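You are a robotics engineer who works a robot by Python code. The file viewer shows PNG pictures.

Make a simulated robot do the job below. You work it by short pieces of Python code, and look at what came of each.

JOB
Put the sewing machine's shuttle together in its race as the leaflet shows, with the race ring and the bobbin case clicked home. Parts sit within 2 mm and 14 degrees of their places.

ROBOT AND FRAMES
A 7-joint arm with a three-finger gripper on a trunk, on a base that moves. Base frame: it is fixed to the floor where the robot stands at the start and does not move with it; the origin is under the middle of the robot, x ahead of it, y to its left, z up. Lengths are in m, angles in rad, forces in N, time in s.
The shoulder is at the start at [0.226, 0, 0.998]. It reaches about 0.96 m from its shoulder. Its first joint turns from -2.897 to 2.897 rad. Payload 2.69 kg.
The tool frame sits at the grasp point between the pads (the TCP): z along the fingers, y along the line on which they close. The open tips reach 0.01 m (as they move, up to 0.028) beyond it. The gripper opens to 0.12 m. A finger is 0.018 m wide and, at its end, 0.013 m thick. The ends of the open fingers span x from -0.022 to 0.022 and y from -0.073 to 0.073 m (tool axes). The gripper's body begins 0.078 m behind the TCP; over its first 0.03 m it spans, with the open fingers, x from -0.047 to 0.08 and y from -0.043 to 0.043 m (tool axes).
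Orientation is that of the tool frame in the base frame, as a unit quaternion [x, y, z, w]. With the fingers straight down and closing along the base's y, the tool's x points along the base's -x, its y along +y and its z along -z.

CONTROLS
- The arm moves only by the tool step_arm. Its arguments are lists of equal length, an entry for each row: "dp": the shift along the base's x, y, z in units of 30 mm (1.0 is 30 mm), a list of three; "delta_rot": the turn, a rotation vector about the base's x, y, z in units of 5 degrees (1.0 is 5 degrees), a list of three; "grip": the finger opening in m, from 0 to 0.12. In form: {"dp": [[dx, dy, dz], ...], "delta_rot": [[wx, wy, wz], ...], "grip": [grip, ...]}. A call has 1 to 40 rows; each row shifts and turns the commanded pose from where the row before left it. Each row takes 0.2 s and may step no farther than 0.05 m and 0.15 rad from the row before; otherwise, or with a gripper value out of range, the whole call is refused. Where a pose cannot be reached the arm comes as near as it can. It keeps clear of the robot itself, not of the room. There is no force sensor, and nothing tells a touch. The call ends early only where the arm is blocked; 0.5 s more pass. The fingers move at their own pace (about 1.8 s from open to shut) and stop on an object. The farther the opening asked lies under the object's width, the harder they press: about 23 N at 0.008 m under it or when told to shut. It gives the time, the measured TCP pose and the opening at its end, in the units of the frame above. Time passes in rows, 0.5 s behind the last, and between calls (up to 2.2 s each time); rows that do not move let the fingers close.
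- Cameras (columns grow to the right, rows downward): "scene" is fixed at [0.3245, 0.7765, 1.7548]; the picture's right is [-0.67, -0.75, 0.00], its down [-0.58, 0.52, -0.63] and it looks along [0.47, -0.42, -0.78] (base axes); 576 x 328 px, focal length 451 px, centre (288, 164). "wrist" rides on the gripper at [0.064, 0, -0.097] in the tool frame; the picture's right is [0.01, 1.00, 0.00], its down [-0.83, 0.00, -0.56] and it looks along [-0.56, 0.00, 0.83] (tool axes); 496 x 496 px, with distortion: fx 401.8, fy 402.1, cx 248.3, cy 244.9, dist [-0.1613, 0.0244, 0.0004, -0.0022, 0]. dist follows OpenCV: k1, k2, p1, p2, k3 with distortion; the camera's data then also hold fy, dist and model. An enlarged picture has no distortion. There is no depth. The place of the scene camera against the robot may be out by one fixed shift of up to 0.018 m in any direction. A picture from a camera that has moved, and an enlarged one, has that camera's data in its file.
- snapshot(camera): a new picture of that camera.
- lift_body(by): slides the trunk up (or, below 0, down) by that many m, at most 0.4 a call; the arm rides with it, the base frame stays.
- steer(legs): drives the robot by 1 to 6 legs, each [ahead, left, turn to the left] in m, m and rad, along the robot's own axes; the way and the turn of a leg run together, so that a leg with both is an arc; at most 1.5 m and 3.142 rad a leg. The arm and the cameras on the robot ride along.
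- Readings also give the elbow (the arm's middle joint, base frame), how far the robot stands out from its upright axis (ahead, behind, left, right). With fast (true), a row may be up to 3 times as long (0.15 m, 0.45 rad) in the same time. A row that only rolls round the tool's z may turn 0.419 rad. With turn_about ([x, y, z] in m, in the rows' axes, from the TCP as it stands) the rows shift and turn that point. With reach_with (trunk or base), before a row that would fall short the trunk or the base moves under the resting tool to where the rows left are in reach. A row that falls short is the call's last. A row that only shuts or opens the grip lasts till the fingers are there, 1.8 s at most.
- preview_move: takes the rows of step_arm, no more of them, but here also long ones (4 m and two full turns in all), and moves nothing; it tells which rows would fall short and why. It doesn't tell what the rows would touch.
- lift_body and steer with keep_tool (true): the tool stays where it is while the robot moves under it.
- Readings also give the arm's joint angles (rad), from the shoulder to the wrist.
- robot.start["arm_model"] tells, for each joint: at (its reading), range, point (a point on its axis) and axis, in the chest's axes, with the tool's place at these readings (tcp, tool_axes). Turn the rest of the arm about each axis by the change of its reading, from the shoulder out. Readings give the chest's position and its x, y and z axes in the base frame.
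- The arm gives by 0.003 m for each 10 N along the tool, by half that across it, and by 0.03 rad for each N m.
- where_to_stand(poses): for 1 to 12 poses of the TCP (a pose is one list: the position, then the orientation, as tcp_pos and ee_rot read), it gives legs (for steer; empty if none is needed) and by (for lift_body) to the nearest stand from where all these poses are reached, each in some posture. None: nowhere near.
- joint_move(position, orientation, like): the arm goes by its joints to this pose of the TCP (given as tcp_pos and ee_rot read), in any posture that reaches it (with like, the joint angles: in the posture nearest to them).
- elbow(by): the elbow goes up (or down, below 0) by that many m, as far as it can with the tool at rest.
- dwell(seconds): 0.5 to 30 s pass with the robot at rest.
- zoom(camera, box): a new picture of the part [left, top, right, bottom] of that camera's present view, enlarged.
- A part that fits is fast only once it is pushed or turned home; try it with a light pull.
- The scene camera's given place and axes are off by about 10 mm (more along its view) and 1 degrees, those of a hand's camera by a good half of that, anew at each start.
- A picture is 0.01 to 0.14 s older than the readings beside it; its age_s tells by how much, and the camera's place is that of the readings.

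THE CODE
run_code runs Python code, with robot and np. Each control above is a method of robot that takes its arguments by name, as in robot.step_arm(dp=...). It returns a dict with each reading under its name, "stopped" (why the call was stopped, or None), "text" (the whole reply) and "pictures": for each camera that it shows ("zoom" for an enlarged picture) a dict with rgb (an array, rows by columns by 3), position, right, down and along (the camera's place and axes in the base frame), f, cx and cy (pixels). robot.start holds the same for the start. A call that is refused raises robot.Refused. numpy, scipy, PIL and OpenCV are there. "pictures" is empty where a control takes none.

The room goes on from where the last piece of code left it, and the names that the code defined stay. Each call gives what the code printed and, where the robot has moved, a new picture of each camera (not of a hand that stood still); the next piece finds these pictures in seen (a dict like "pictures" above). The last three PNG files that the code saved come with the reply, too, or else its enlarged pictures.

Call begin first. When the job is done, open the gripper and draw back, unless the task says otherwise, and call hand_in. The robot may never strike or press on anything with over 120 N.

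Request:
begin()

```text
The code runs in /workdir/runs/start0.
clock: 0.0
tcp_pos: [0.4095, 0.2824, 1.1452]
ee_rot: [0.0, 1.0, 0.0, -0.001]
grip_width: 0.1201
joint angles: [0.136, 2.122, -0.881, 1.773, -0.813, 2.011, -1.126]
elbow: [0.521, -0.0134, 1.2069]
trunk travel left (down, up): [-0.575, 0.038]
robot x, y, heading: [0.0008, 0.002, 0.004]
stands out: [0.599, 0.306, 0.364, 0.306]
chest position: [0.1261, 0.0007, 0.9972]
chest axes: [[1.0, 0.0, 0.0], [0.0, 1.0, 0.0], [0.0, 0.0, 1.0]]
at 0 s; pictures: scene, wrist
```

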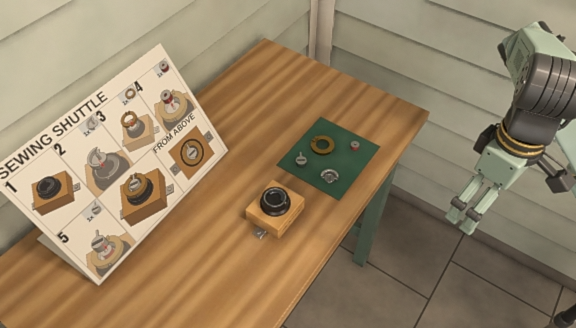

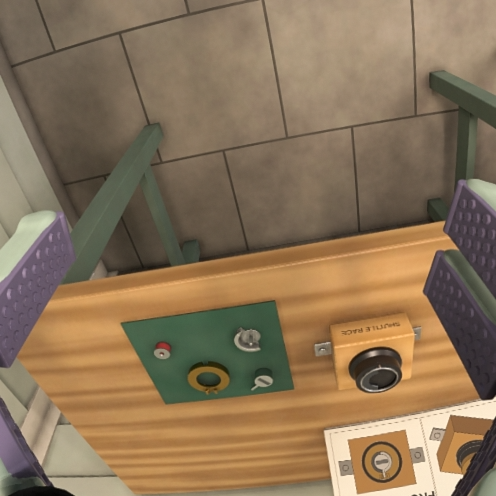

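```python
print(robot.start.keys())
print(robot.start['arm_model'])
for k,v in robot.start['pictures'].items():
    print(k,{a:b for a,b in v.items() if a!='rgb'})
from PIL import Image
def sv(r,name,cam='zoom'):
    Image.fromarray(np.asarray(r['pictures'][cam]['rgb']).astype(np.uint8)).save(name)
r=robot.zoom(camera='scene',box=[0,30,240,300]); sv(r,'a.png'); print(r['text'], r['pictures']['zoom']['rgb'].shape)
r=robot.zoom(camera='scene',box=[270,110,390,210]); sv(r,'b.png')
r=robot.zoom(camera='scene',box=[230,170,320,250]); sv(r,'c.png')
```

```text
dict_keys(['stopped', 'text', 'clock', 'tcp_pos', 'ee_rot', 'grip_width', 'joint angles', 'elbow', 'trunk travel left (down, up)', 'robot x, y, heading', 'stands out', 'chest position', 'chest axes', 'pictures', 'arm_model'])
{'at': [0.13614, 2.12162, -0.88209, 1.77256, -0.8128, 2.00992, -1.12591], 'range': [[-2.86234, 2.86234], [-1.15192, 2.16421], [-2.56563, 2.56563], [0.03491, 2.56563], [-2.86234, 2.86234], [-2.00713, 2.00713], [-3.00197, 3.00197]], 'point': [[0.1, 0.0, 0.1], [0.1, 0.0, 0.0], [0.1912, -0.0125, 0.0565], [0.396, -0.013, 0.2075], [0.3787, 0.0828, 0.2785], [0.2834, 0.2827, 0.3827], [0.2833, 0.2827, 0.3127]], 'axis': [[0.0, 0.0, -1.0], [-0.1357, -0.9908, 0.0], [0.8442, -0.1156, 0.5234], [-0.4865, -0.5749, 0.6579], [-0.3895, 0.8168, 0.4257], [-0.9024, -0.4309, 0.001], [-0.0011, 0.0, -1.0]], 'slides': [False, False, False, False, False, False, False], 'tcp': [0.2831, 0.2827, 0.1473], 'tool_axes': [[-1.0, -0.0006, 0.0011], [-0.0006, 1.0, 0.0001], [-0.0011, 0.0, -1.0]]}
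scene {'position': array([0.3245, 0.7765, 1.7548]), 'right': array([-0.6655, -0.7464,  0.    ]), 'down': array([-0.5793,  0.5165, -0.6306]), 'along': array([ 0.4706, -0.4196, -0.7761]), 'f': 450.6, 'cx': 288.0, 'cy': 164.0, 'age_s': 0.052}
wrist {'position': array([0.345 , 0.2817, 1.243 ]), 'right': array([-5.1e-03,  1.0e+00,  9.0e-04]), 'down': array([0.8321, 0.0038, 0.5547]), 'along': array([ 0.5547,  0.0036, -0.8321]), 'f': 401.8, 'cx': 248.3, 'cy': 244.9, 'fy': 402.1, 'dist': array([-0.1613,  0.0244,  0.0004, -0.0022,  0.    ]), 'model': 'radial', 'age_s': 0.041}
1.21 times; it has an f, cx and cy of its own (328, 576, 3)
at 0 s; pictures: a.png, b.png, c.png
```

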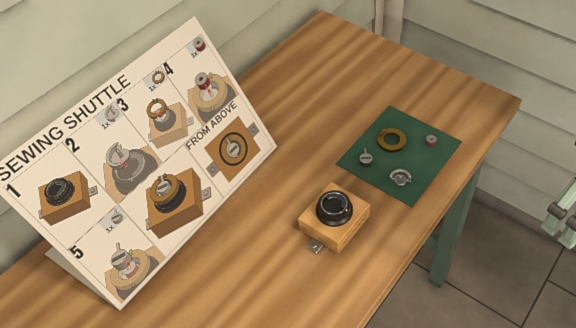

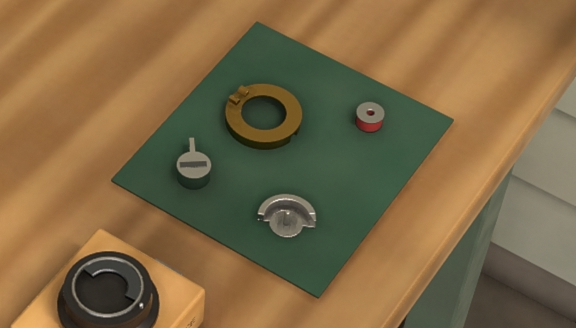

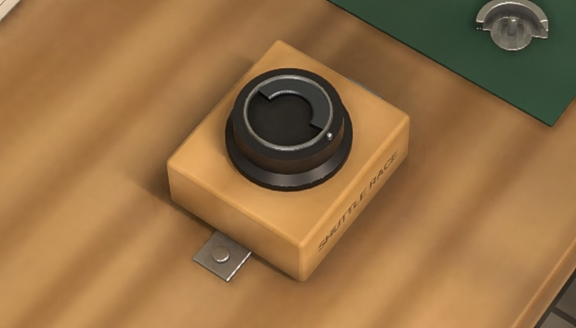

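```python
import cv2
def z(cam,box):
    return robot.zoom(camera=cam,box=box)['pictures']['zoom']
def save(p,name):
    a = p['rgb'] if isinstance(p,dict) else p
    Image.fromarray(np.asarray(a).astype(np.uint8)).save(name)
ims=[z('scene',b)['rgb'] for b in ([0,160,100,217],[55,115,155,172],[60,145,160,202],[95,80,195,137],[95,105,195,162],[125,55,225,112],[130,82,230,139],[140,125,240,182],[90,165,190,222],[45,195,145,252],[55,225,155,282],[100,185,200,242])]
save(np.vstack([np.hstack(ims[0:2]),np.hstack(ims[2:4])]),'a.png')
save(np.vstack([np.hstack(ims[4:6]),np.hstack(ims[6:8])]),'b.png')
save(np.vstack([np.hstack(ims[8:10]),np.hstack(ims[10:12])]),'c.png')
```

```text
at 0 s; pictures: a.png, b.png, c.png
```

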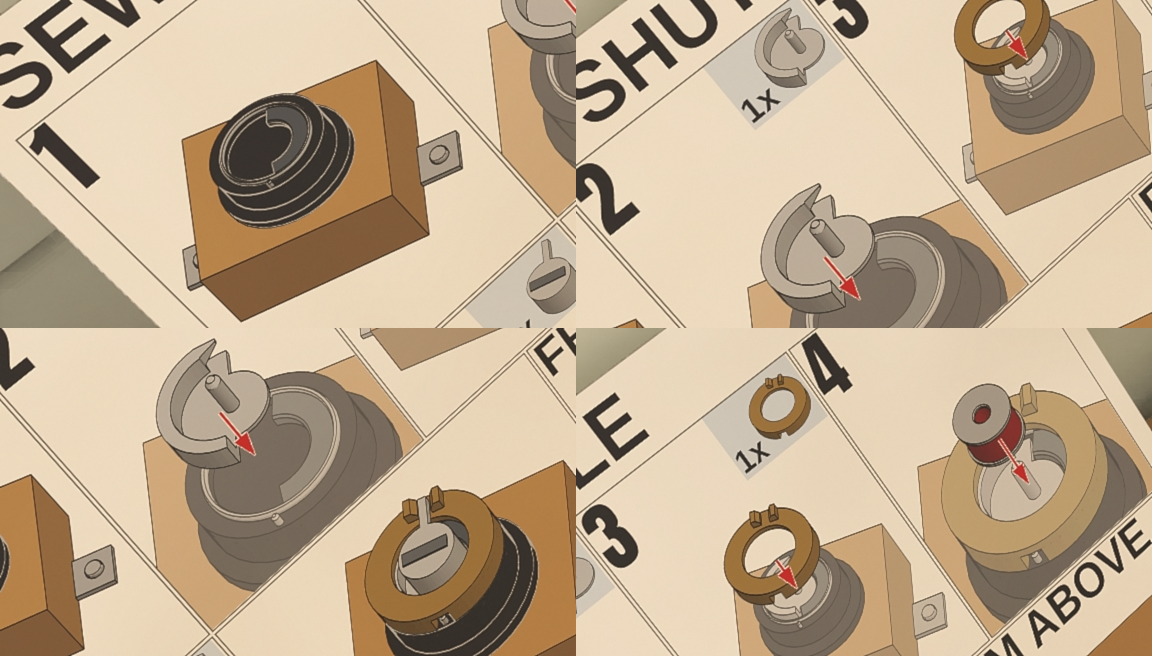

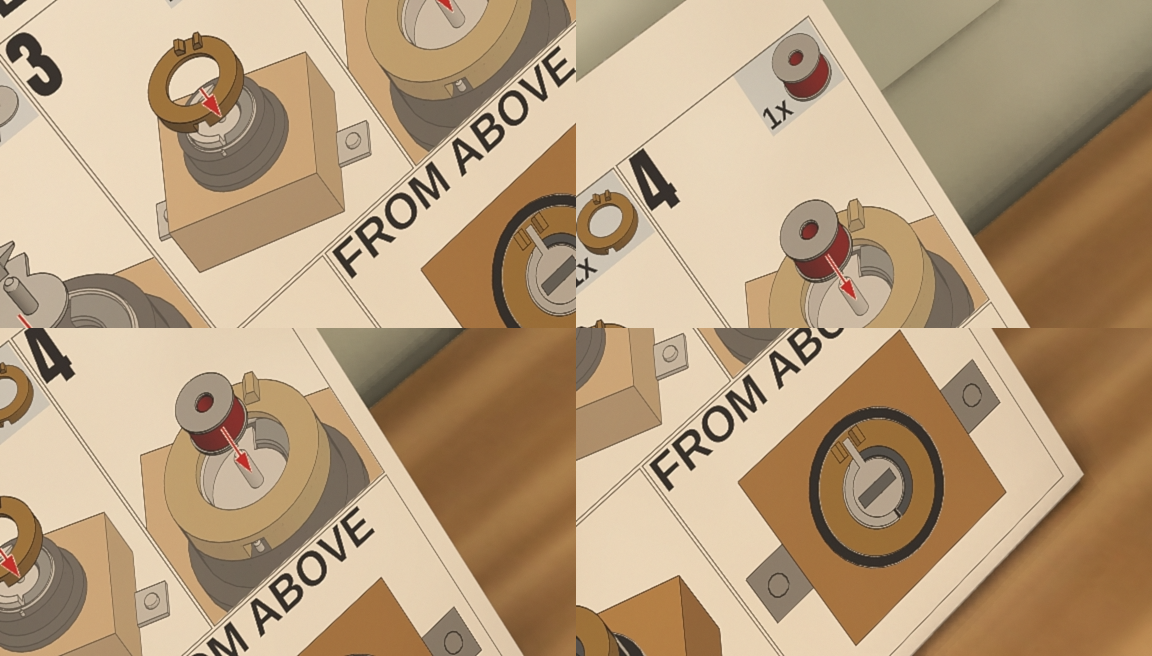

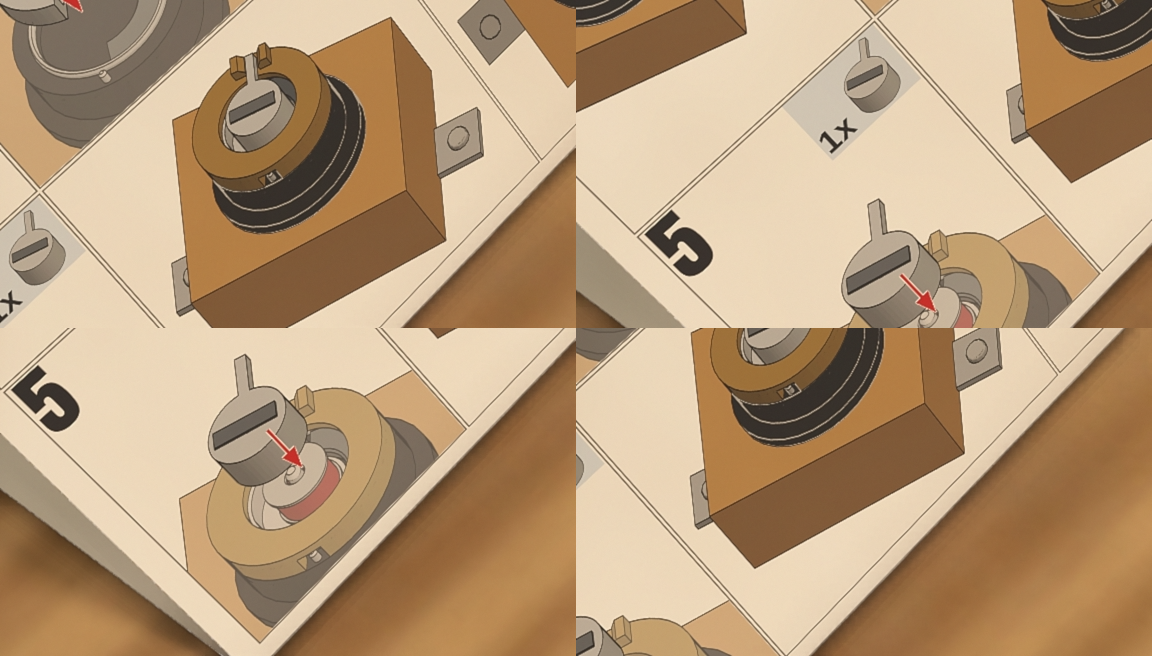

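```python
from scipy.spatial.transform import Rotation as Rot
def ray(p,u,v):
    if 'dist' in p and p['dist'] is not None:
        K=np.array([[p['f'],0,p['cx']],[0,p.get('fy',p['f']),p['cy']],[0,0,1.]])
        x,y=cv2.undistortPoints(np.array([[[u,v]]],float),K,np.array(p['dist'],float))[0,0]
    else:
        x=(u-p['cx'])/p['f']; y=(v-p['cy'])/p['f']
    d=np.array(p['along'])+x*np.array(p['right'])+y*np.array(p['down'])
    return np.array(p['position']),d/np.linalg.norm(d)
def tri(rs):
    A=np.zeros((3,3));b=np.zeros(3)
    for o,d in rs:
        M=np.eye(3)-np.outer(d,d);A+=M;b+=M@o
    X=np.linalg.solve(A,b)
    return X,[np.linalg.norm(np.cross(X-o,d)) for o,d in rs]
def onz(p,u,v,zz):
    o,d=ray(p,u,v); return o+d*(zz-o[2])/d[2]
def proj(p,X):
    X=np.atleast_2d(X)-np.array(p['position'])
    c=np.stack([X@p['right'],X@p['down'],X@p['along']],1)
    if 'dist' in p and p['dist'] is not None:
        K=np.array([[p['f'],0,p['cx']],[0,p.get('fy',p['f']),p['cy']],[0,0,1.]])
        return cv2.projectPoints(c,np.zeros(3),np.zeros(3),K,np.array(p['dist'],float))[0][:,0]
    return np.stack([p['cx']+p['f']*c[:,0]/c[:,2],p['cy']+p['f']*c[:,1]/c[:,2]],1)
S=robot.start['pictures']['scene'];W=robot.start['pictures']['wrist']
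np.set_printoptions(precision=4,suppress=True)
for n,a,b in [('bobbin',(355,144),(162,353)),('ring',(322,144),(208,378)),('case',(301,159),(263,381)),('hook',(330,177),(250,338)),('race',(275,199),(378,376)),('mat1',(320,116),(165,403)),('mat2',(380,147),(121,323)),('mat3',(340,200),(274,301)),('mat4',(275,166),(294,389)),('screw',(261,233),(417,332))]:
    print(n,*tri([ray(S,*a),ray(W,*b)]))
p=z('wrist',[110,280,310,420]);save(p,'a.png');print({a:b for a,b in p.items() if a!='rgb'})
p=z('wrist',[310,300,430,420]);save(p,'b.png')
```

```text
bobbin [0.7693 0.1574 0.8924] [np.float64(0.01714838878209127), np.float64(0.017148388782091264)]
ring [0.827  0.2164 0.8882] [np.float64(0.01699723566834421), np.float64(0.0169972356683442)]
case [0.8184 0.2956 0.8999] [np.float64(0.01677088888398143), np.float64(0.016770888883981542)]
hook [0.7346 0.2777 0.8956] [np.float64(0.015682695463558573), np.float64(0.015682695463558317)]
race [0.7477 0.4358 0.9463] [np.float64(0.013258519798374509), np.float64(0.013258519798374323)]
mat1 [0.915  0.139  0.8715] [np.float64(0.017216964966089435), np.float64(0.017216964966089335)]
mat2 [0.7289 0.1047 0.8764] [np.float64(0.016462124891094672), np.float64(0.016462124891094696)]
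mat3 [0.6714 0.3064 0.8964] [np.float64(0.015471233557065993), np.float64(0.015471233557065795)]
mat4 [0.8574 0.3454 0.8824] [np.float64(0.013820546250822307), np.float64(0.013820546250822288)]
screw [0.7238 0.4952 0.899 ] [np.float64(0.014513777904384167), np.float64(0.014513777904383943)]
{'position': array([0.345 , 0.2817, 1.243 ]), 'right': array([-0.0051,  1.    ,  0.0009]), 'down': array([0.8321, 0.0038, 0.5547]), 'along': array([ 0.5547,  0.0036, -0.8321]), 'f': 951.5, 'cx': 343.9, 'cy': -11.7, 'age_s': 0.041}
at 0 s; pictures: a.png, b.png
```

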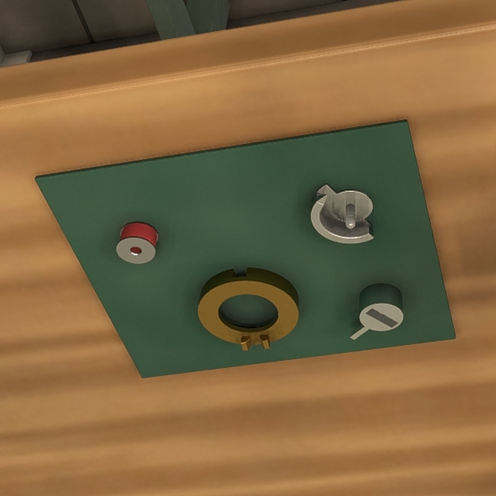

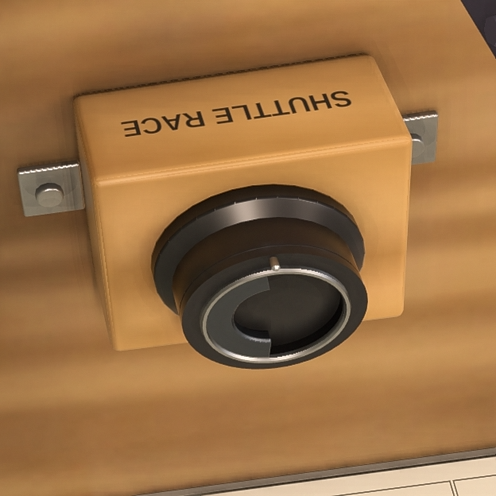

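```python
def Rdown(yaw_deg=0,tilt_deg=0):
    # yaw about base z ; tilt about tool y
    return Rot.from_euler('z',yaw_deg,degrees=True)*Rot.from_quat([0,1,0,0])*Rot.from_euler('y',tilt_deg,degrees=True)
state={'p':np.array(robot.start['tcp_pos']),'R':Rot.from_quat(robot.start['ee_rot']),'g':0.12,'last':robot.start}
def rows(p0,R0,p1,R1,step=0.03,rstep=0.12,nmin=1):
    d=np.array(p1)-p0; w=(R1*R0.inv()).as_rotvec()
    n=int(max(nmin,np.ceil(np.linalg.norm(d)/step),np.ceil(np.linalg.norm(w)/rstep)))
    return [list(d/n/0.03)]*n,[list(w/n/np.radians(5))]*n,n
for P,yaw in [((0.70,0.28,1.05),0),((0.75,0.43,0.95),12),((0.83,0.21,0.89),12),((0.75,0.43,0.95),100),((0.75,0.43,0.95),-78),((0.73,0.28,0.89),90),((0.73,0.28,0.89),-90)]:
    dp,dr,n=rows(state['p'],state['R'],P,Rdown(yaw))
    r=robot.preview_move(dp=dp,delta_rot=dr,grip=[0.12]*n); print(P,yaw,r['text'])
```

```text
(0.7, 0.28, 1.05) 0 every row is in reach
(0.75, 0.43, 0.95) 12 every row is in reach
(0.83, 0.21, 0.89) 12 every row is in reach
(0.75, 0.43, 0.95) 100 would fall short: row 12, 13, 14, 15 (row 12: joint 6, 7 at its end (1 is at the shoulder); short by 0.028 m and 0.122 rad; another posture of the arm reaches the last pose; with reach_with the robot looks for a place from which the rows are in reach)
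(0.75, 0.43, 0.95) -78 every row is in reach
(0.73, 0.28, 0.89) 90 would fall short: row 12, 13, 14 (row 12: joint 6, 7 at its end (1 is at the shoulder); short by 0.016 m and 0.07 rad; another posture of the arm reaches the last pose; with reach_with the robot looks for a place from which the rows are in reach)
(0.73, 0.28, 0.89) -90 every row is in reach
at 0 s; pictures: scene, wrist
```

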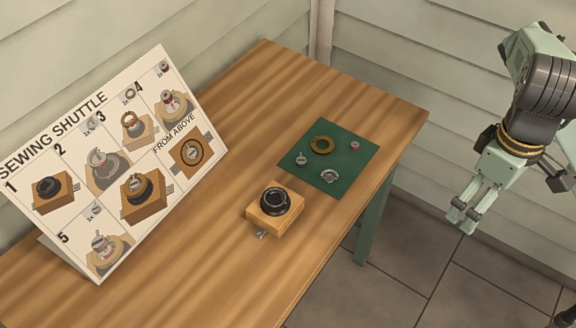

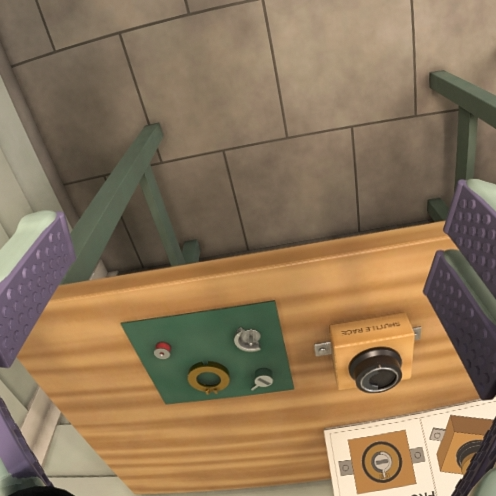

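```python
LOG=[]
def report(r):
    Rm=Rot.from_quat(r['ee_rot'])
    print('tcp',np.array(r['tcp_pos']),'err mm',(np.array(r['tcp_pos'])-state['p'])*1000,'roterr deg',np.degrees((Rm*state['R'].inv()).as_rotvec()).round(2),'grip',r['grip_width'],'stopped',r['stopped'])
def goto(P=None,R=None,g=None,step=0.03,rstep=0.12,nmin=1,hold=0,quiet=False):
    P=state['p'] if P is None else np.array(P,float); R=state['R'] if R is None else R; g=state['g'] if g is None else g
    dp,dr,n=rows(state['p'],state['R'],P,R,step,rstep,nmin)
    dp=dp+[[0,0,0]]*hold; dr=dr+[[0,0,0]]*hold
    for i in range(0,len(dp),40):
        r=robot.step_arm(dp=dp[i:i+40],delta_rot=dr[i:i+40],grip=[g]*len(dp[i:i+40]))
        if r['stopped']: break
    state.update(p=P.copy(),R=R,g=g,last=r)
    if not quiet or r['stopped']: report(r)
    if r['stopped']: print(r['text'])
    return r
r=goto((0.66,0.30,1.08),Rdown(0))
print(r['text'])
```

```text
tcp [0.6588 0.3033 1.0805] err mm [-1.2  3.3  0.5] roterr deg [0.   0.34 0.  ] grip 0.1201 stopped None
clock: 2.3
tcp_pos: [0.6588, 0.3033, 1.0805]
ee_rot: [0.0, 1.0, 0.0, -0.003]
grip_width: 0.1201
joint angles: [0.105, 1.972, -1.199, 1.292, -1.246, 2.018, -1.803]
elbow: [0.5546, -0.0007, 1.152]
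joints allow a turn about the tool's z of: [4.887, -1.047]
trunk travel left (down, up): [-0.575, 0.038]
robot x, y, heading: [0.0008, 0.002, 0.004]
stands out: [0.707, 0.306, 0.384, 0.306]
chest position: [0.1253, 0.0002, 0.9989]
chest axes: [[1.0, 0.0, 0.0001], [0.0, 1.0, 0.0], [-0.0001, 0.0, 1.0]]
at 2 s; pictures: scene, wrist
```

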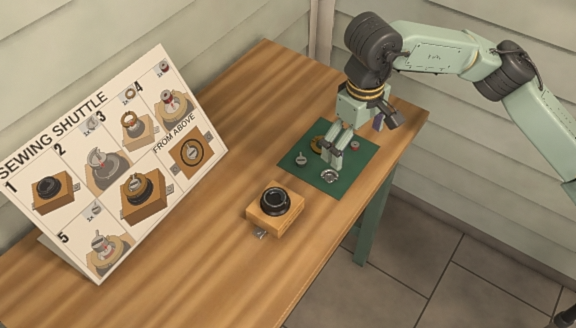

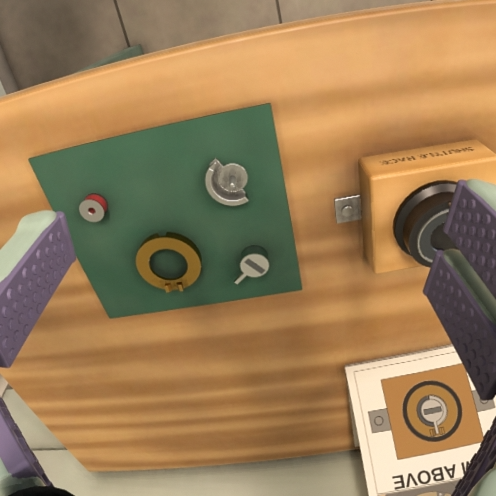

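```python
import time
def zc(u,v,h,cam='wrist'):
    W_,H_=(496,496) if cam=='wrist' else (576,328)
    hx=h; hy=h*H_/W_
    u=min(max(u,hx),W_-hx); v=min(max(v,hy),H_-hy)
    return z(cam,[int(round(u-hx)),int(round(v-hy)),int(round(u+hx)),int(round(v+hy))])
def grid(ps,nc=2):
    ims=[p['rgb'] if isinstance(p,dict) else p for p in ps]
    while len(ims)%nc: ims.append(np.zeros_like(ims[0]))
    return np.vstack([np.hstack(ims[i:i+nc]) for i in range(0,len(ims),nc)])
t=time.time()
ps=[zc(230,182,42),zc(168,263,42),zc(252,266,42),zc(94,208,42)]
save(grid(ps),'a.png')
save(zc(432,410,60),'b.png')
print(time.time()-t)
W1=seen['wrist']
for n,a,b in [('bobbin',(92,211),(162,353)),('mat1',(109,318),(165,403)),('mat2',(29,159),(121,323)),('mat3',(271,103),(274,301)),('mat4',(302,290),(294,389)),('screw',(347,211),(322,350))]:
    print(n,*tri([ray(W1,*a),ray(W,*b)]))
```

```text
5.85207986831665
bobbin [0.7573 0.1692 0.885 ] [np.float64(8.604575051533704e-06), np.float64(8.604575051526709e-06)]
mat1 [0.8973 0.1525 0.8681] [np.float64(0.0004530128901343011), np.float64(0.0004530128901343586)]
mat2 [0.7129 0.1189 0.8748] [np.float64(0.00017286855129157737), np.float64(0.00017286855129151405)]
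mat3 [0.6701 0.3165 0.8774] [np.float64(0.001607375702561734), np.float64(0.0016073757025616949)]
mat4 [0.853  0.3546 0.8717] [np.float64(0.0009005441079582425), np.float64(0.0009005441079583152)]
screw [0.7613 0.3857 0.8757] [np.float64(0.0012230703330481445), np.float64(0.001223070333048175)]
at 2 s; pictures: a.png, b.png
```

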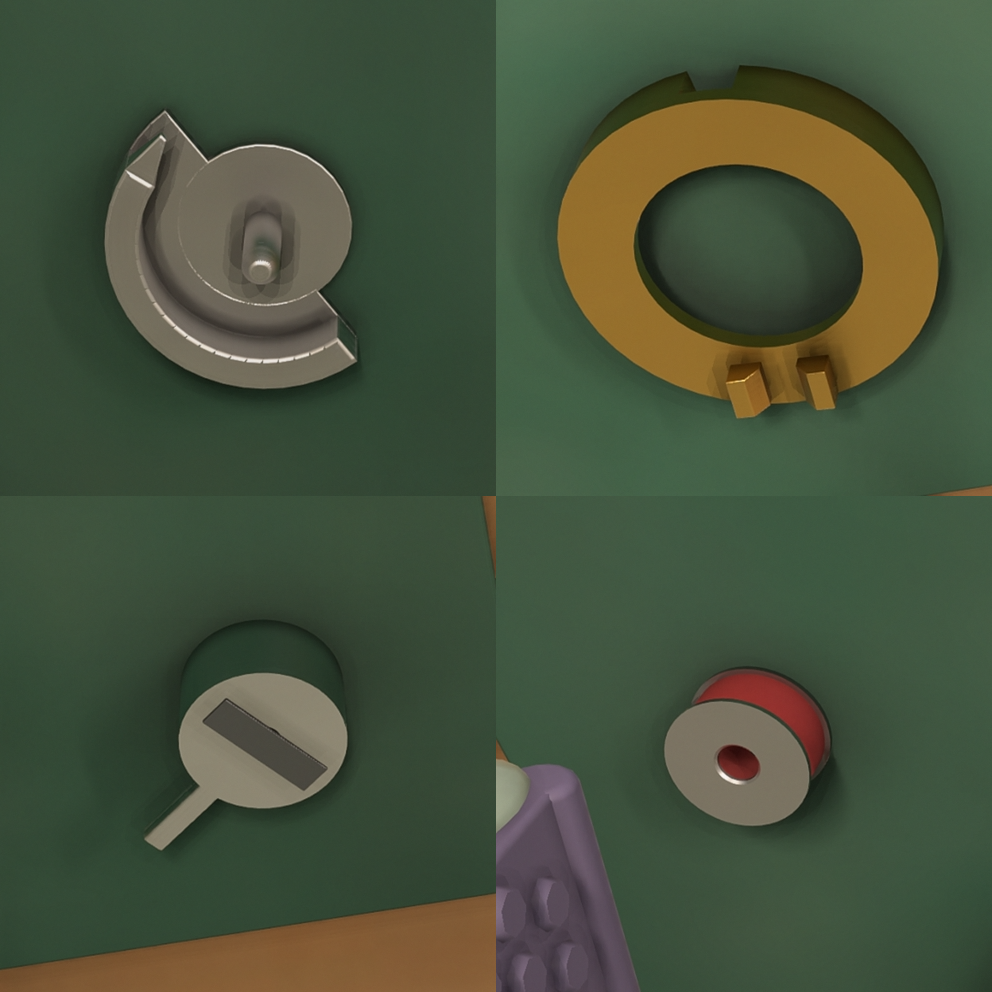

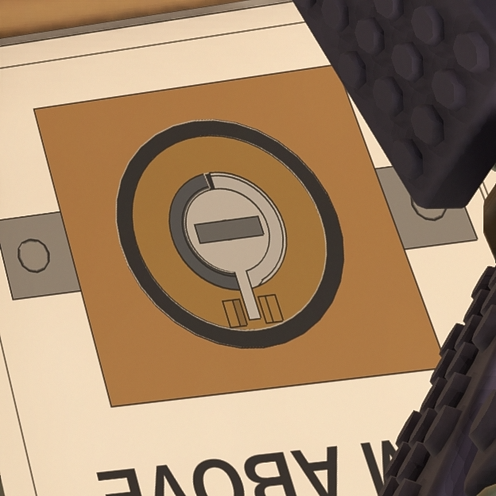

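```python
import pickle
OBJ={'hook':((0.735,0.285,0.880),0.030),'ring':((0.818,0.222,0.880),0.042),'case':((0.812,0.304,0.882),0.028),'bobbin':((0.757,0.169,0.880),0.02),'race':((0.755,0.448,0.94),0.042),
 'm1':((0.8973,0.1525,0.873),0.025),'m2':((0.7129,0.1189,0.873),0.025),'m3':((0.6701,0.3165,0.873),0.025),'m4':((0.853,0.3546,0.873),0.025),'s1':((0.7613,0.3857,0.8757),0.02)}
DATA=[]
def collect(names=None,store=True):
    r=robot.snapshot(camera='wrist'); Wp=r['pictures']['wrist']
    d={'raw':Wp,'tcp':np.array(state['last']['tcp_pos']),'quat':np.array(state['last']['ee_rot']),'cmd':(state['p'].copy(),state['R']),'z':{}}
    for n,(X,rad) in OBJ.items():
        if names and n not in names: continue
        dep=(np.array(X)-Wp['position'])@Wp['along']
        if dep<0.03: continue
        u,v=proj(Wp,X)[0]; h=max(42,rad*402/dep*1.1)
        c=(np.array(X)-Wp['position']); 
        if abs(c@Wp['right']/dep)>0.7 or abs(c@Wp['down']/dep)>0.7: continue
        if min(u,v)<15 or max(u,v)>481: continue
        d['z'][n]=zc(u,v,min(h,240))
    if store: DATA.append(d)
    return d
def pv(P,R):
    dp,dr,n=rows(state['p'],state['R'],P,R)
    return robot.preview_move(dp=dp,delta_rot=dr,grip=[state['g']]*n)['text']
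d=collect(); print(d['z'].keys())
r=goto((0.72,0.26,1.00),Rdown(10)); d=collect(); print(d['z'].keys(), r['joint angles'])
save(grid(list(d['z'].values()),3),'a.png')
for P,R in [((0.76,0.30,1.03),Rdown(-45)),((0.78,0.32,1.03),Rdown(-90)),((0.78,0.32,1.03),Rdown(-135)),((0.72,0.22,1.03),Rdown(45)),((0.78,0.22,1.03),Rdown(-90,30)),((0.78,0.22,1.03),Rdown(-90,-30))]:
    print(P,pv(P,R))
```

```text
dict_keys(['hook', 'ring', 'case', 'bobbin', 'race', 'm1', 'm2', 'm3', 'm4', 's1'])
tcp [0.7197 0.2577 1.0006] err mm [-0.3 -2.3  0.6] roterr deg [ 0.24 -0.09 -0.02] grip 0.1201 stopped None
dict_keys(['hook', 'ring', 'case', 'bobbin', 'm1', 'm3', 'm4', 's1']) [0.239, 1.88, -1.304, 1.358, -1.309, 1.88, -2.115]
(0.76, 0.3, 1.03) every row is in reach
(0.78, 0.32, 1.03) every row is in reach
(0.78, 0.32, 1.03) every row is in reach
(0.72, 0.22, 1.03) every row is in reach
(0.78, 0.22, 1.03) every row is in reach
(0.78, 0.22, 1.03) would fall short: row 16 (row 16: joint 2, 6 at its end (1 is at the shoulder); short by 0.005 m and 0.087 rad; another posture of the arm reaches the last pose; with reach_with the robot looks for a place from which the rows are in reach)
at 4 s; pictures: scene, wrist, a.png
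```

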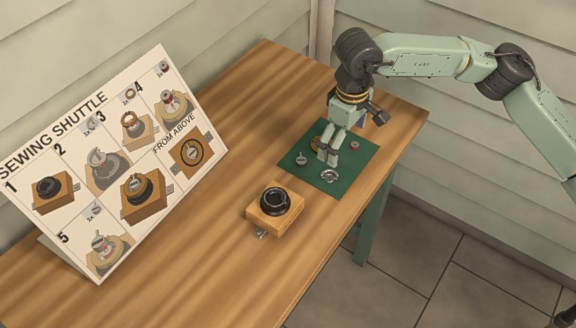

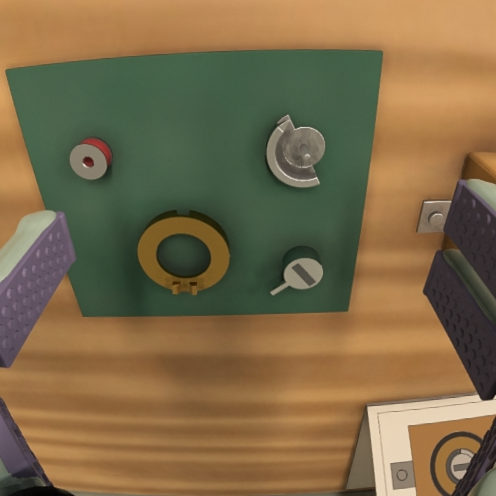

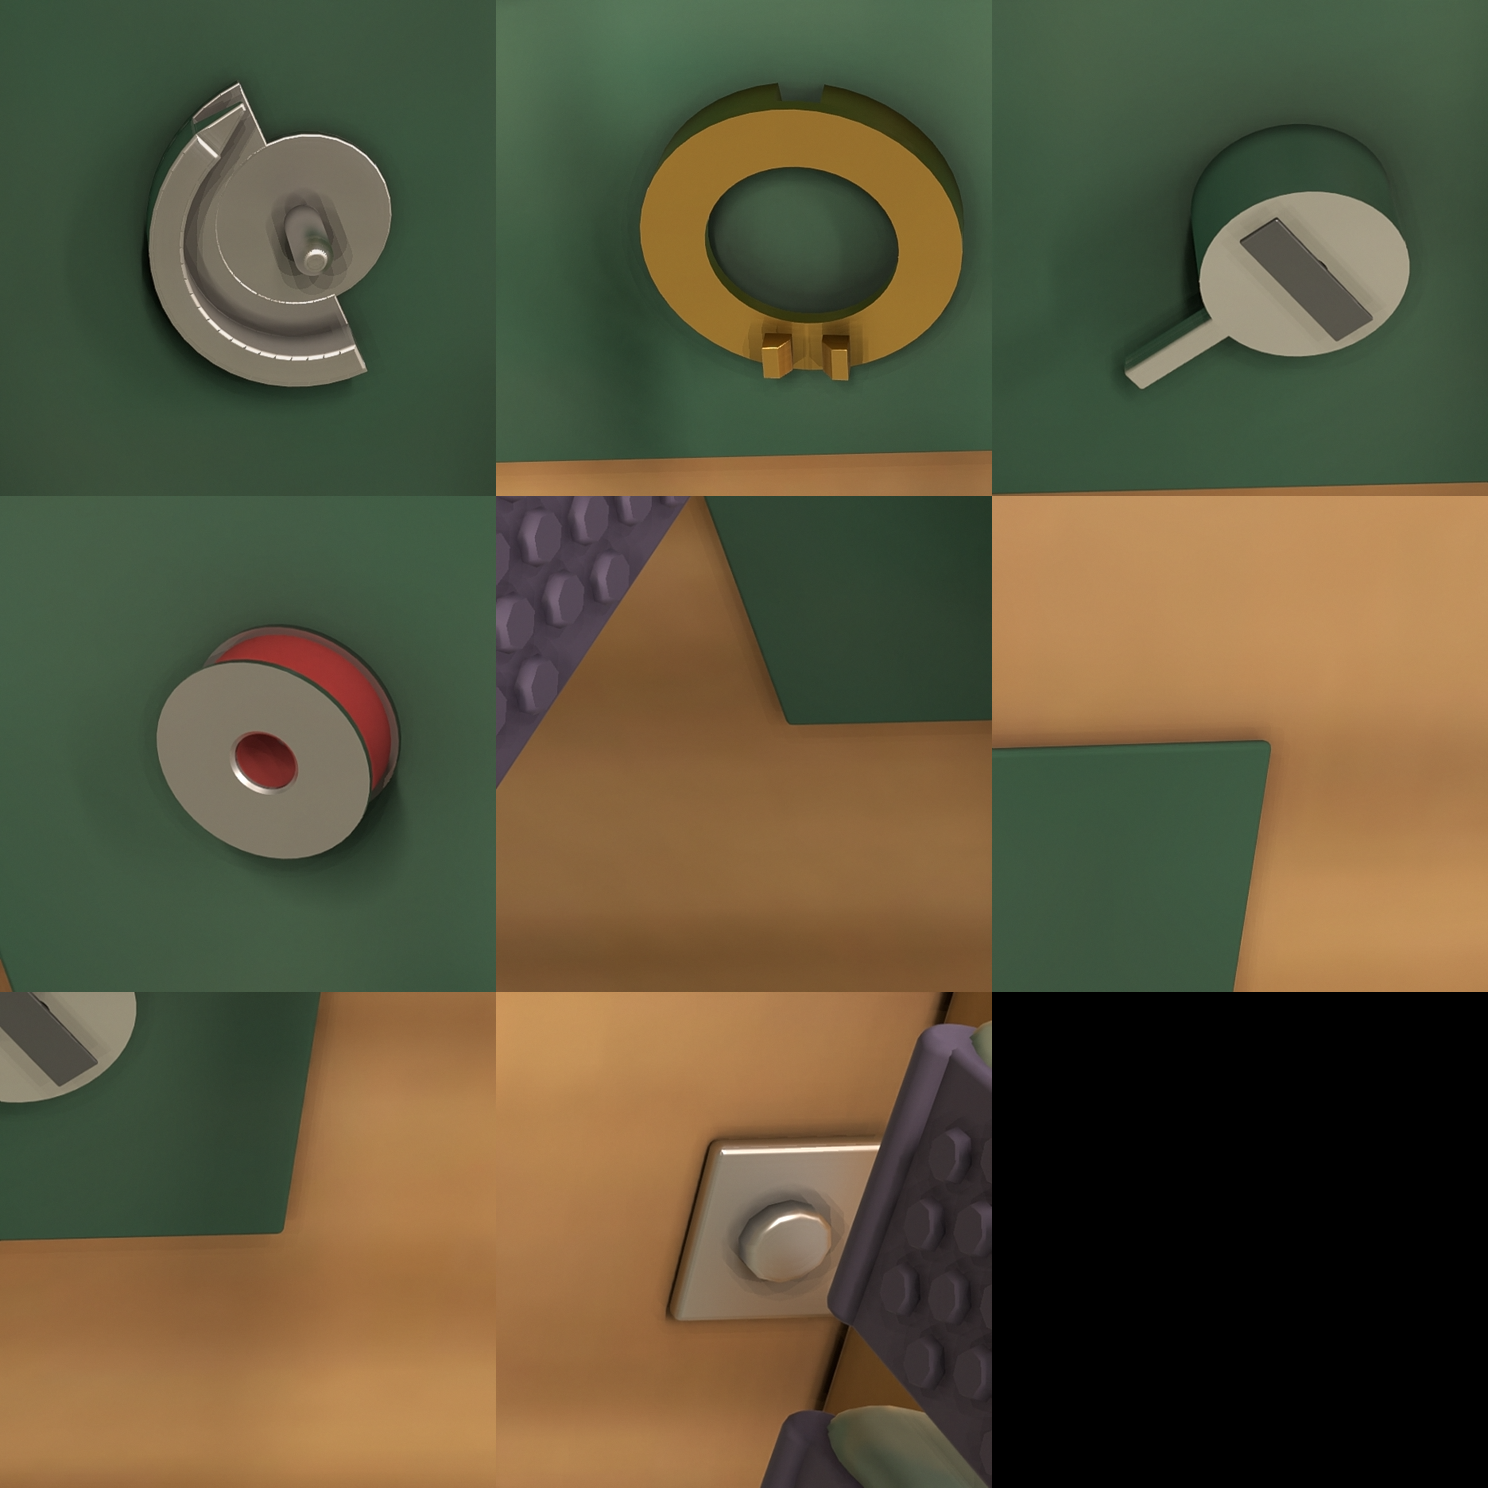

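```python
def settle(s=1.0,quiet=False):
    r=robot.dwell(seconds=s); state['last']=r
    if not quiet: report(r)
    return r
settle(); settle()
print(DATA[-1]['raw']['position'], robot.snapshot(camera='wrist')['pictures']['wrist']['position'])
for P,R in [((0.76,0.27,1.02),Rdown(-45)),((0.78,0.32,1.01),Rdown(-90))]:
    r=goto(P,R); settle(); d=collect(); print(d['z'].keys(), r['joint angles'])
save(grid(list(d['z'].values()),3),'a.png')
```

```text
tcp [0.7196 0.2578 1.0008] err mm [-0.4 -2.2  0.8] roterr deg [ 0.24 -0.09 -0.13] grip 0.1201 stopped None
tcp [0.7196 0.2578 1.0008] err mm [-0.4 -2.2  0.8] roterr deg [ 0.24 -0.09 -0.13] grip 0.1201 stopped None
[0.6566 0.2455 1.0971] [0.6558 0.2454 1.0979]
tcp [0.7605 0.2707 1.0209] err mm [0.5 0.7 0.9] roterr deg [ 0.15  0.06 -0.28] grip 0.1201 stopped None
tcp [0.7605 0.2703 1.0208] err mm [0.5 0.3 0.8] roterr deg [-0.06  0.15 -0.18] grip 0.1201 stopped None
dict_keys(['hook', 'ring', 'case', 'bobbin', 'm1', 'm2', 'm4']) [0.122, 1.955, -1.414, 1.089, -1.286, 1.878, -1.309]
tcp [0.7794 0.3194 1.0096] err mm [-0.6 -0.6 -0.4] roterr deg [-0.    0.49 -0.08] grip 0.1201 stopped None
tcp [0.7796 0.3193 1.0098] err mm [-0.4 -0.7 -0.2] roterr deg [-0.08  0.41  0.16] grip 0.1201 stopped None
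dict_keys(['hook', 'ring', 'case', 'bobbin', 'm1', 'm2', 'm3', 'm4']) [-0.075, 1.96, -1.532, 0.831, -1.297, 1.862, -0.616]
at 12 s; pictures: scene, wrist, a.png
```

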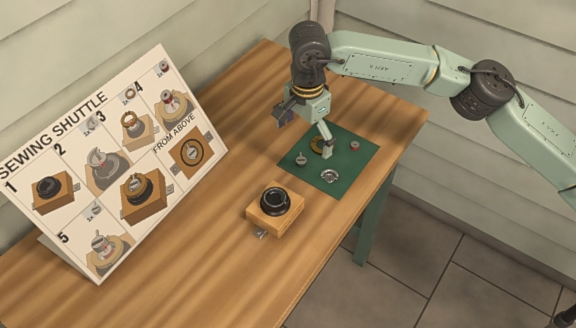

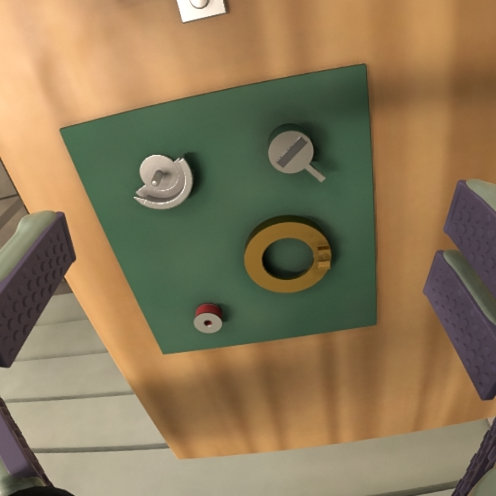

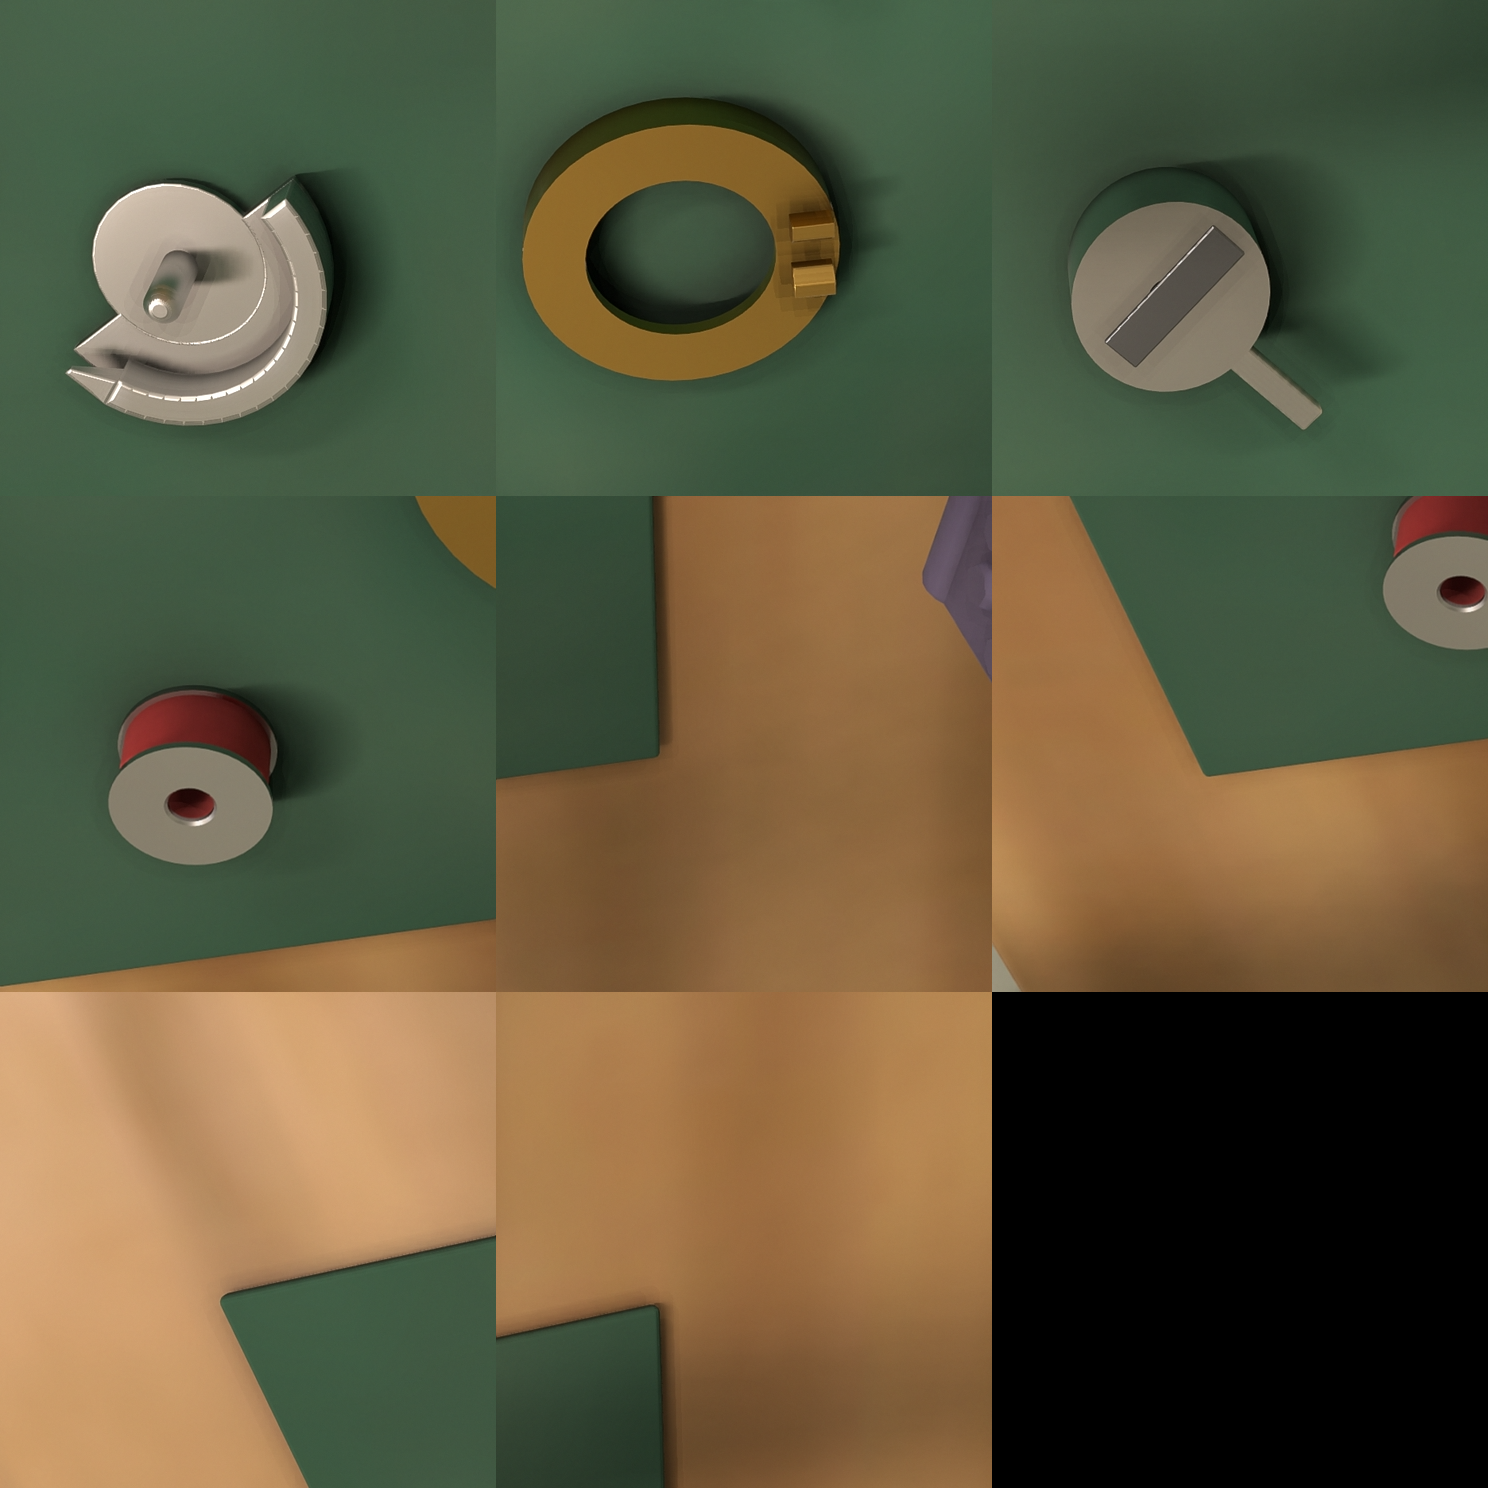

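```python
for P,R in [((0.79,0.28,1.02),Rdown(-135)),((0.78,0.21,1.02),Rdown(-90,30)),((0.78,0.26,0.98),Rdown(-80,-10)),((0.74,0.21,1.00),Rdown(45)),((0.74,0.25,0.97),Rdown(10,15)),((0.70,0.33,1.03),Rdown(20))]:
    t=pv(P,R)
    if 'every' not in t: print(P,t); continue
    r=goto(P,R); settle(); d=collect(); print(d['z'].keys(), r['joint angles'])
for d in DATA:
    Rt=Rot.from_quat(d['quat']); c=d['raw']
    Rc=Rot.from_matrix(np.stack([c['right'],c['down'],c['along']],1))
    print(Rt.inv().apply(c['position']-d['tcp'])*1000,(Rt.inv()*Rc).as_euler('ZXY',degrees=True))
```

```text
tcp [0.7893 0.2808 1.0198] err mm [-0.7  0.8 -0.2] roterr deg [ 0.36  0.03 -0.08] grip 0.1201 stopped None
tcp [0.7893 0.2809 1.0198] err mm [-0.7  0.9 -0.2] roterr deg [ 0.41 -0.08  0.18] grip 0.1201 stopped None
dict_keys(['hook', 'ring', 'case', 'bobbin', 'm2', 'm3', 's1']) [0.023, 1.995, -1.553, 0.892, -1.239, 1.841, 0.134]
tcp [0.7793 0.2101 1.0196] err mm [-0.7  0.1 -0.4] roterr deg [-0.08 -0.12  0.14] grip 0.1201 stopped None
tcp [0.7792 0.2103 1.0197] err mm [-0.8  0.3 -0.3] roterr deg [-0.1  -0.1   0.06] grip 0.1201 stopped None
dict_keys(['hook', 'ring', 'case', 'bobbin', 'm1', 'm2', 'm3', 'm4']) [0.513, 1.758, -1.19, 1.356, -1.145, 1.553, -0.609]
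tcp [0.7771 0.2602 0.9828] err mm [-2.9  0.2  2.8] roterr deg [-0.19  0.13  0.08] grip 0.1201 stopped None
tcp [0.7771 0.2602 0.9827] err mm [-2.9  0.2  2.7] roterr deg [-0.01 -0.01  0.1 ] grip 0.1201 stopped None
dict_keys(['hook', 'ring', 'case', 'bobbin', 'm1', 'm2']) [0.049, 1.95, -1.559, 1.042, -1.365, 1.902, -0.75]
tcp [0.7394 0.2122 1.0031] err mm [-0.6  2.2  3.1] roterr deg [0.06 0.15 0.28] grip 0.1201 stopped None
tcp [0.7394 0.2124 1.0029] err mm [-0.6  2.4  2.9] roterr deg [-0.09  0.21 -0.08] grip 0.1201 stopped None
dict_keys(['hook', 'ring', 'case', 'bobbin', 'race', 'm1', 'm3', 'm4', 's1']) [0.321, 1.855, -1.272, 1.358, -1.339, 1.915, -2.81]
tcp [0.7389 0.2524 0.9703] err mm [-1.1  2.4  0.3] roterr deg [-0.31 -0.26 -0.23] grip 0.1201 stopped None
tcp [0.739  0.2521 0.9701] err mm [-1.   2.1  0.1] roterr deg [-0.06 -0.36 -0.15] grip 0.1201 stopped None
dict_keys(['hook', 'ring', 'case', 'bobbin', 'm1', 'm3', 'm4', 's1']) [0.115, 1.892, -1.503, 1.037, -1.131, 1.97, -2.292]
tcp [0.6988 0.3301 1.0325] err mm [-1.2  0.1  2.5] roterr deg [ 0.04 -0.23 -0.08] grip 0.1201 stopped None
tcp [0.6985 0.3303 1.0329] err mm [-1.5  0.3  2.9] roterr deg [ 0.13 -0.09 -0.08] grip 0.1201 stopped None
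dict_keys(['hook', 'ring', 'case', 'race', 'm3', 'm4', 's1']) [0.044, 2.011, -1.426, 1.18, -1.206, 1.855, -2.265]
[ 62.0845  -2.2    -97.2292] [ 89.6499 -33.8001  -0.0732]
[ 64.0335  -0.7071 -96.6536] [ 89.8413 -33.6897   0.163 ]
[ 63.7394  -1.5803 -96.0275] [ 89.8627 -33.7596   0.1595]
[ 63.1646  -0.5018 -96.2877] [ 89.8178 -33.7771   0.1294]
[ 63.8632   0.3051 -96.3206] [ 89.8131 -33.9325   0.171 ]
[ 63.5026   0.8058 -95.7941] [ 89.8047 -33.8329   0.0281]
[ 64.4516   0.6359 -94.6498] [ 89.7363 -33.8091  -0.0515]
[ 64.9788  -1.0739 -94.7622] [ 89.5694 -33.789   -0.1142]
[ 64.9645  -2.6669 -95.8744] [ 89.7209 -33.6799  -0.1081]
[ 62.9049   0.595  -96.8451] [ 89.8485 -33.7272  -0.0268]
at 30 s; pictures: scene, wrist, 153_zoom.png, 154_zoom.png, 155_zoom.png
```

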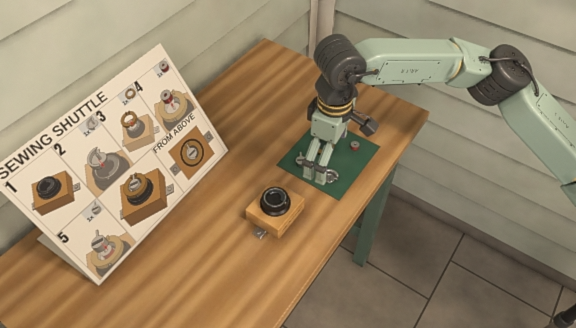

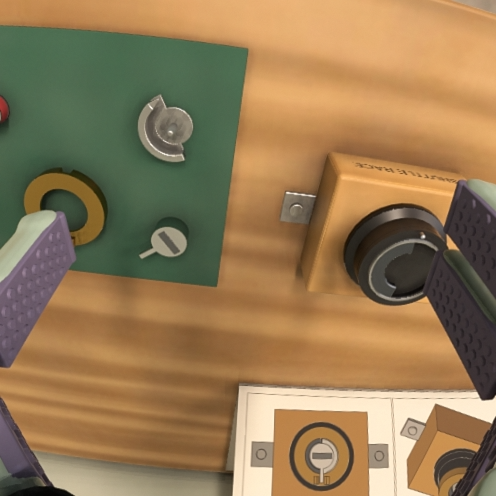

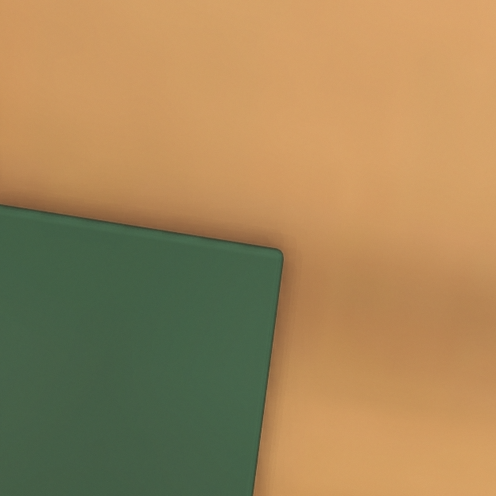

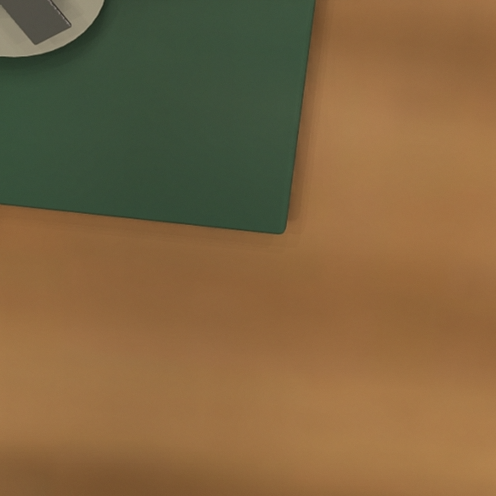

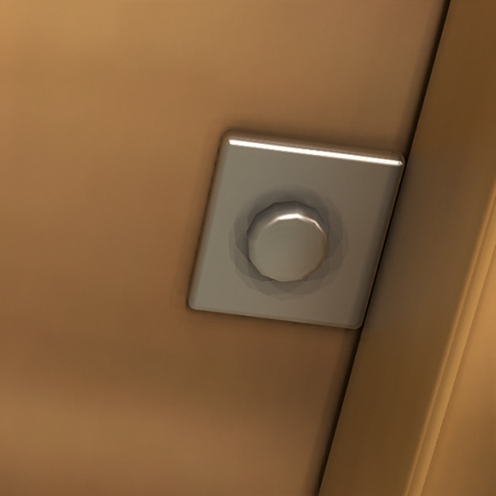

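```python
OBJ['race']=((0.752,0.455,0.94),0.045)
for P,R in [((0.71,0.39,1.03),Rdown(10)),((0.735,0.45,1.00),Rdown(10)),((0.75,0.48,1.02),Rdown(-40)),((0.76,0.49,1.03),Rdown(-80))]:
    t=pv(P,R)
    if 'every' not in t: print(P,t); continue
    r=goto(P,R); settle(); d=collect(); print(d['z'].keys(), r['joint angles'])
save(grid([d['z']['race'] for d in DATA[-4:]],2),'a.png')
```

```text
tcp [0.7102 0.3924 1.0323] err mm [0.2 2.4 2.3] roterr deg [-0.1  -0.12 -0.36] grip 0.1201 stopped None
tcp [0.7102 0.3922 1.0323] err mm [0.2 2.2 2.3] roterr deg [ 0.03 -0.34 -0.24] grip 0.1201 stopped None
dict_keys(['hook', 'case', 'race', 'm3', 'm4', 's1']) [-0.194, 2.005, -1.52, 0.892, -1.257, 1.876, -2.168]
tcp [0.7351 0.4496 1.0019] err mm [ 0.1 -0.4  1.9] roterr deg [ 0.02 -0.23 -0.24] grip 0.1201 stopped None
tcp [0.7351 0.45   1.0022] err mm [0.1 0.  2.2] roterr deg [ 0.03 -0.34 -0.24] grip 0.1201 stopped None
dict_keys(['race', 'm4', 's1']) [-0.529, 1.93, -1.637, 0.368, -1.377, 1.88, -2.398]
(0.75, 0.48, 1.02) would fall short: row 2, 3, 4, 5, 6, 7, 8 (row 2: the arm is stretched; short by 0.007 m and 0.105 rad; no clear posture reaches the last pose from here; it does with the base 0.071 m ahead and 0.071 to the left; it does with the tool turned by [0.401, -0.332, 0.0] rad about the base axes; with reach_with the robot looks for a place from which the rows are in reach)
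(0.76, 0.49, 1.03) would fall short: row 2, 4, 5, 6, 8, 10, 11, 12, 13, 14 (row 2: the arm is stretched; short by 0.006 m and 0.105 rad; no clear posture reaches the last pose from here; it does with the base 0.2 m ahead and 0.0 to the left; it does with the tool turned by [0.436, -0.297, 0.0] rad about the base axes; with reach_with the robot looks for a place from which the rows are in reach)
Traceback (most recent call last):
  File "code10", line 7, in <module>
    save(grid([d['z']['race'] for d in DATA[-4:]],2),'a.png')
               ~~~~~~^^^^^^^^
KeyError: 'race'
at 34 s; pictures: scene, wrist, 171_zoom.png, 172_zoom.png, 173_zoom.png
```

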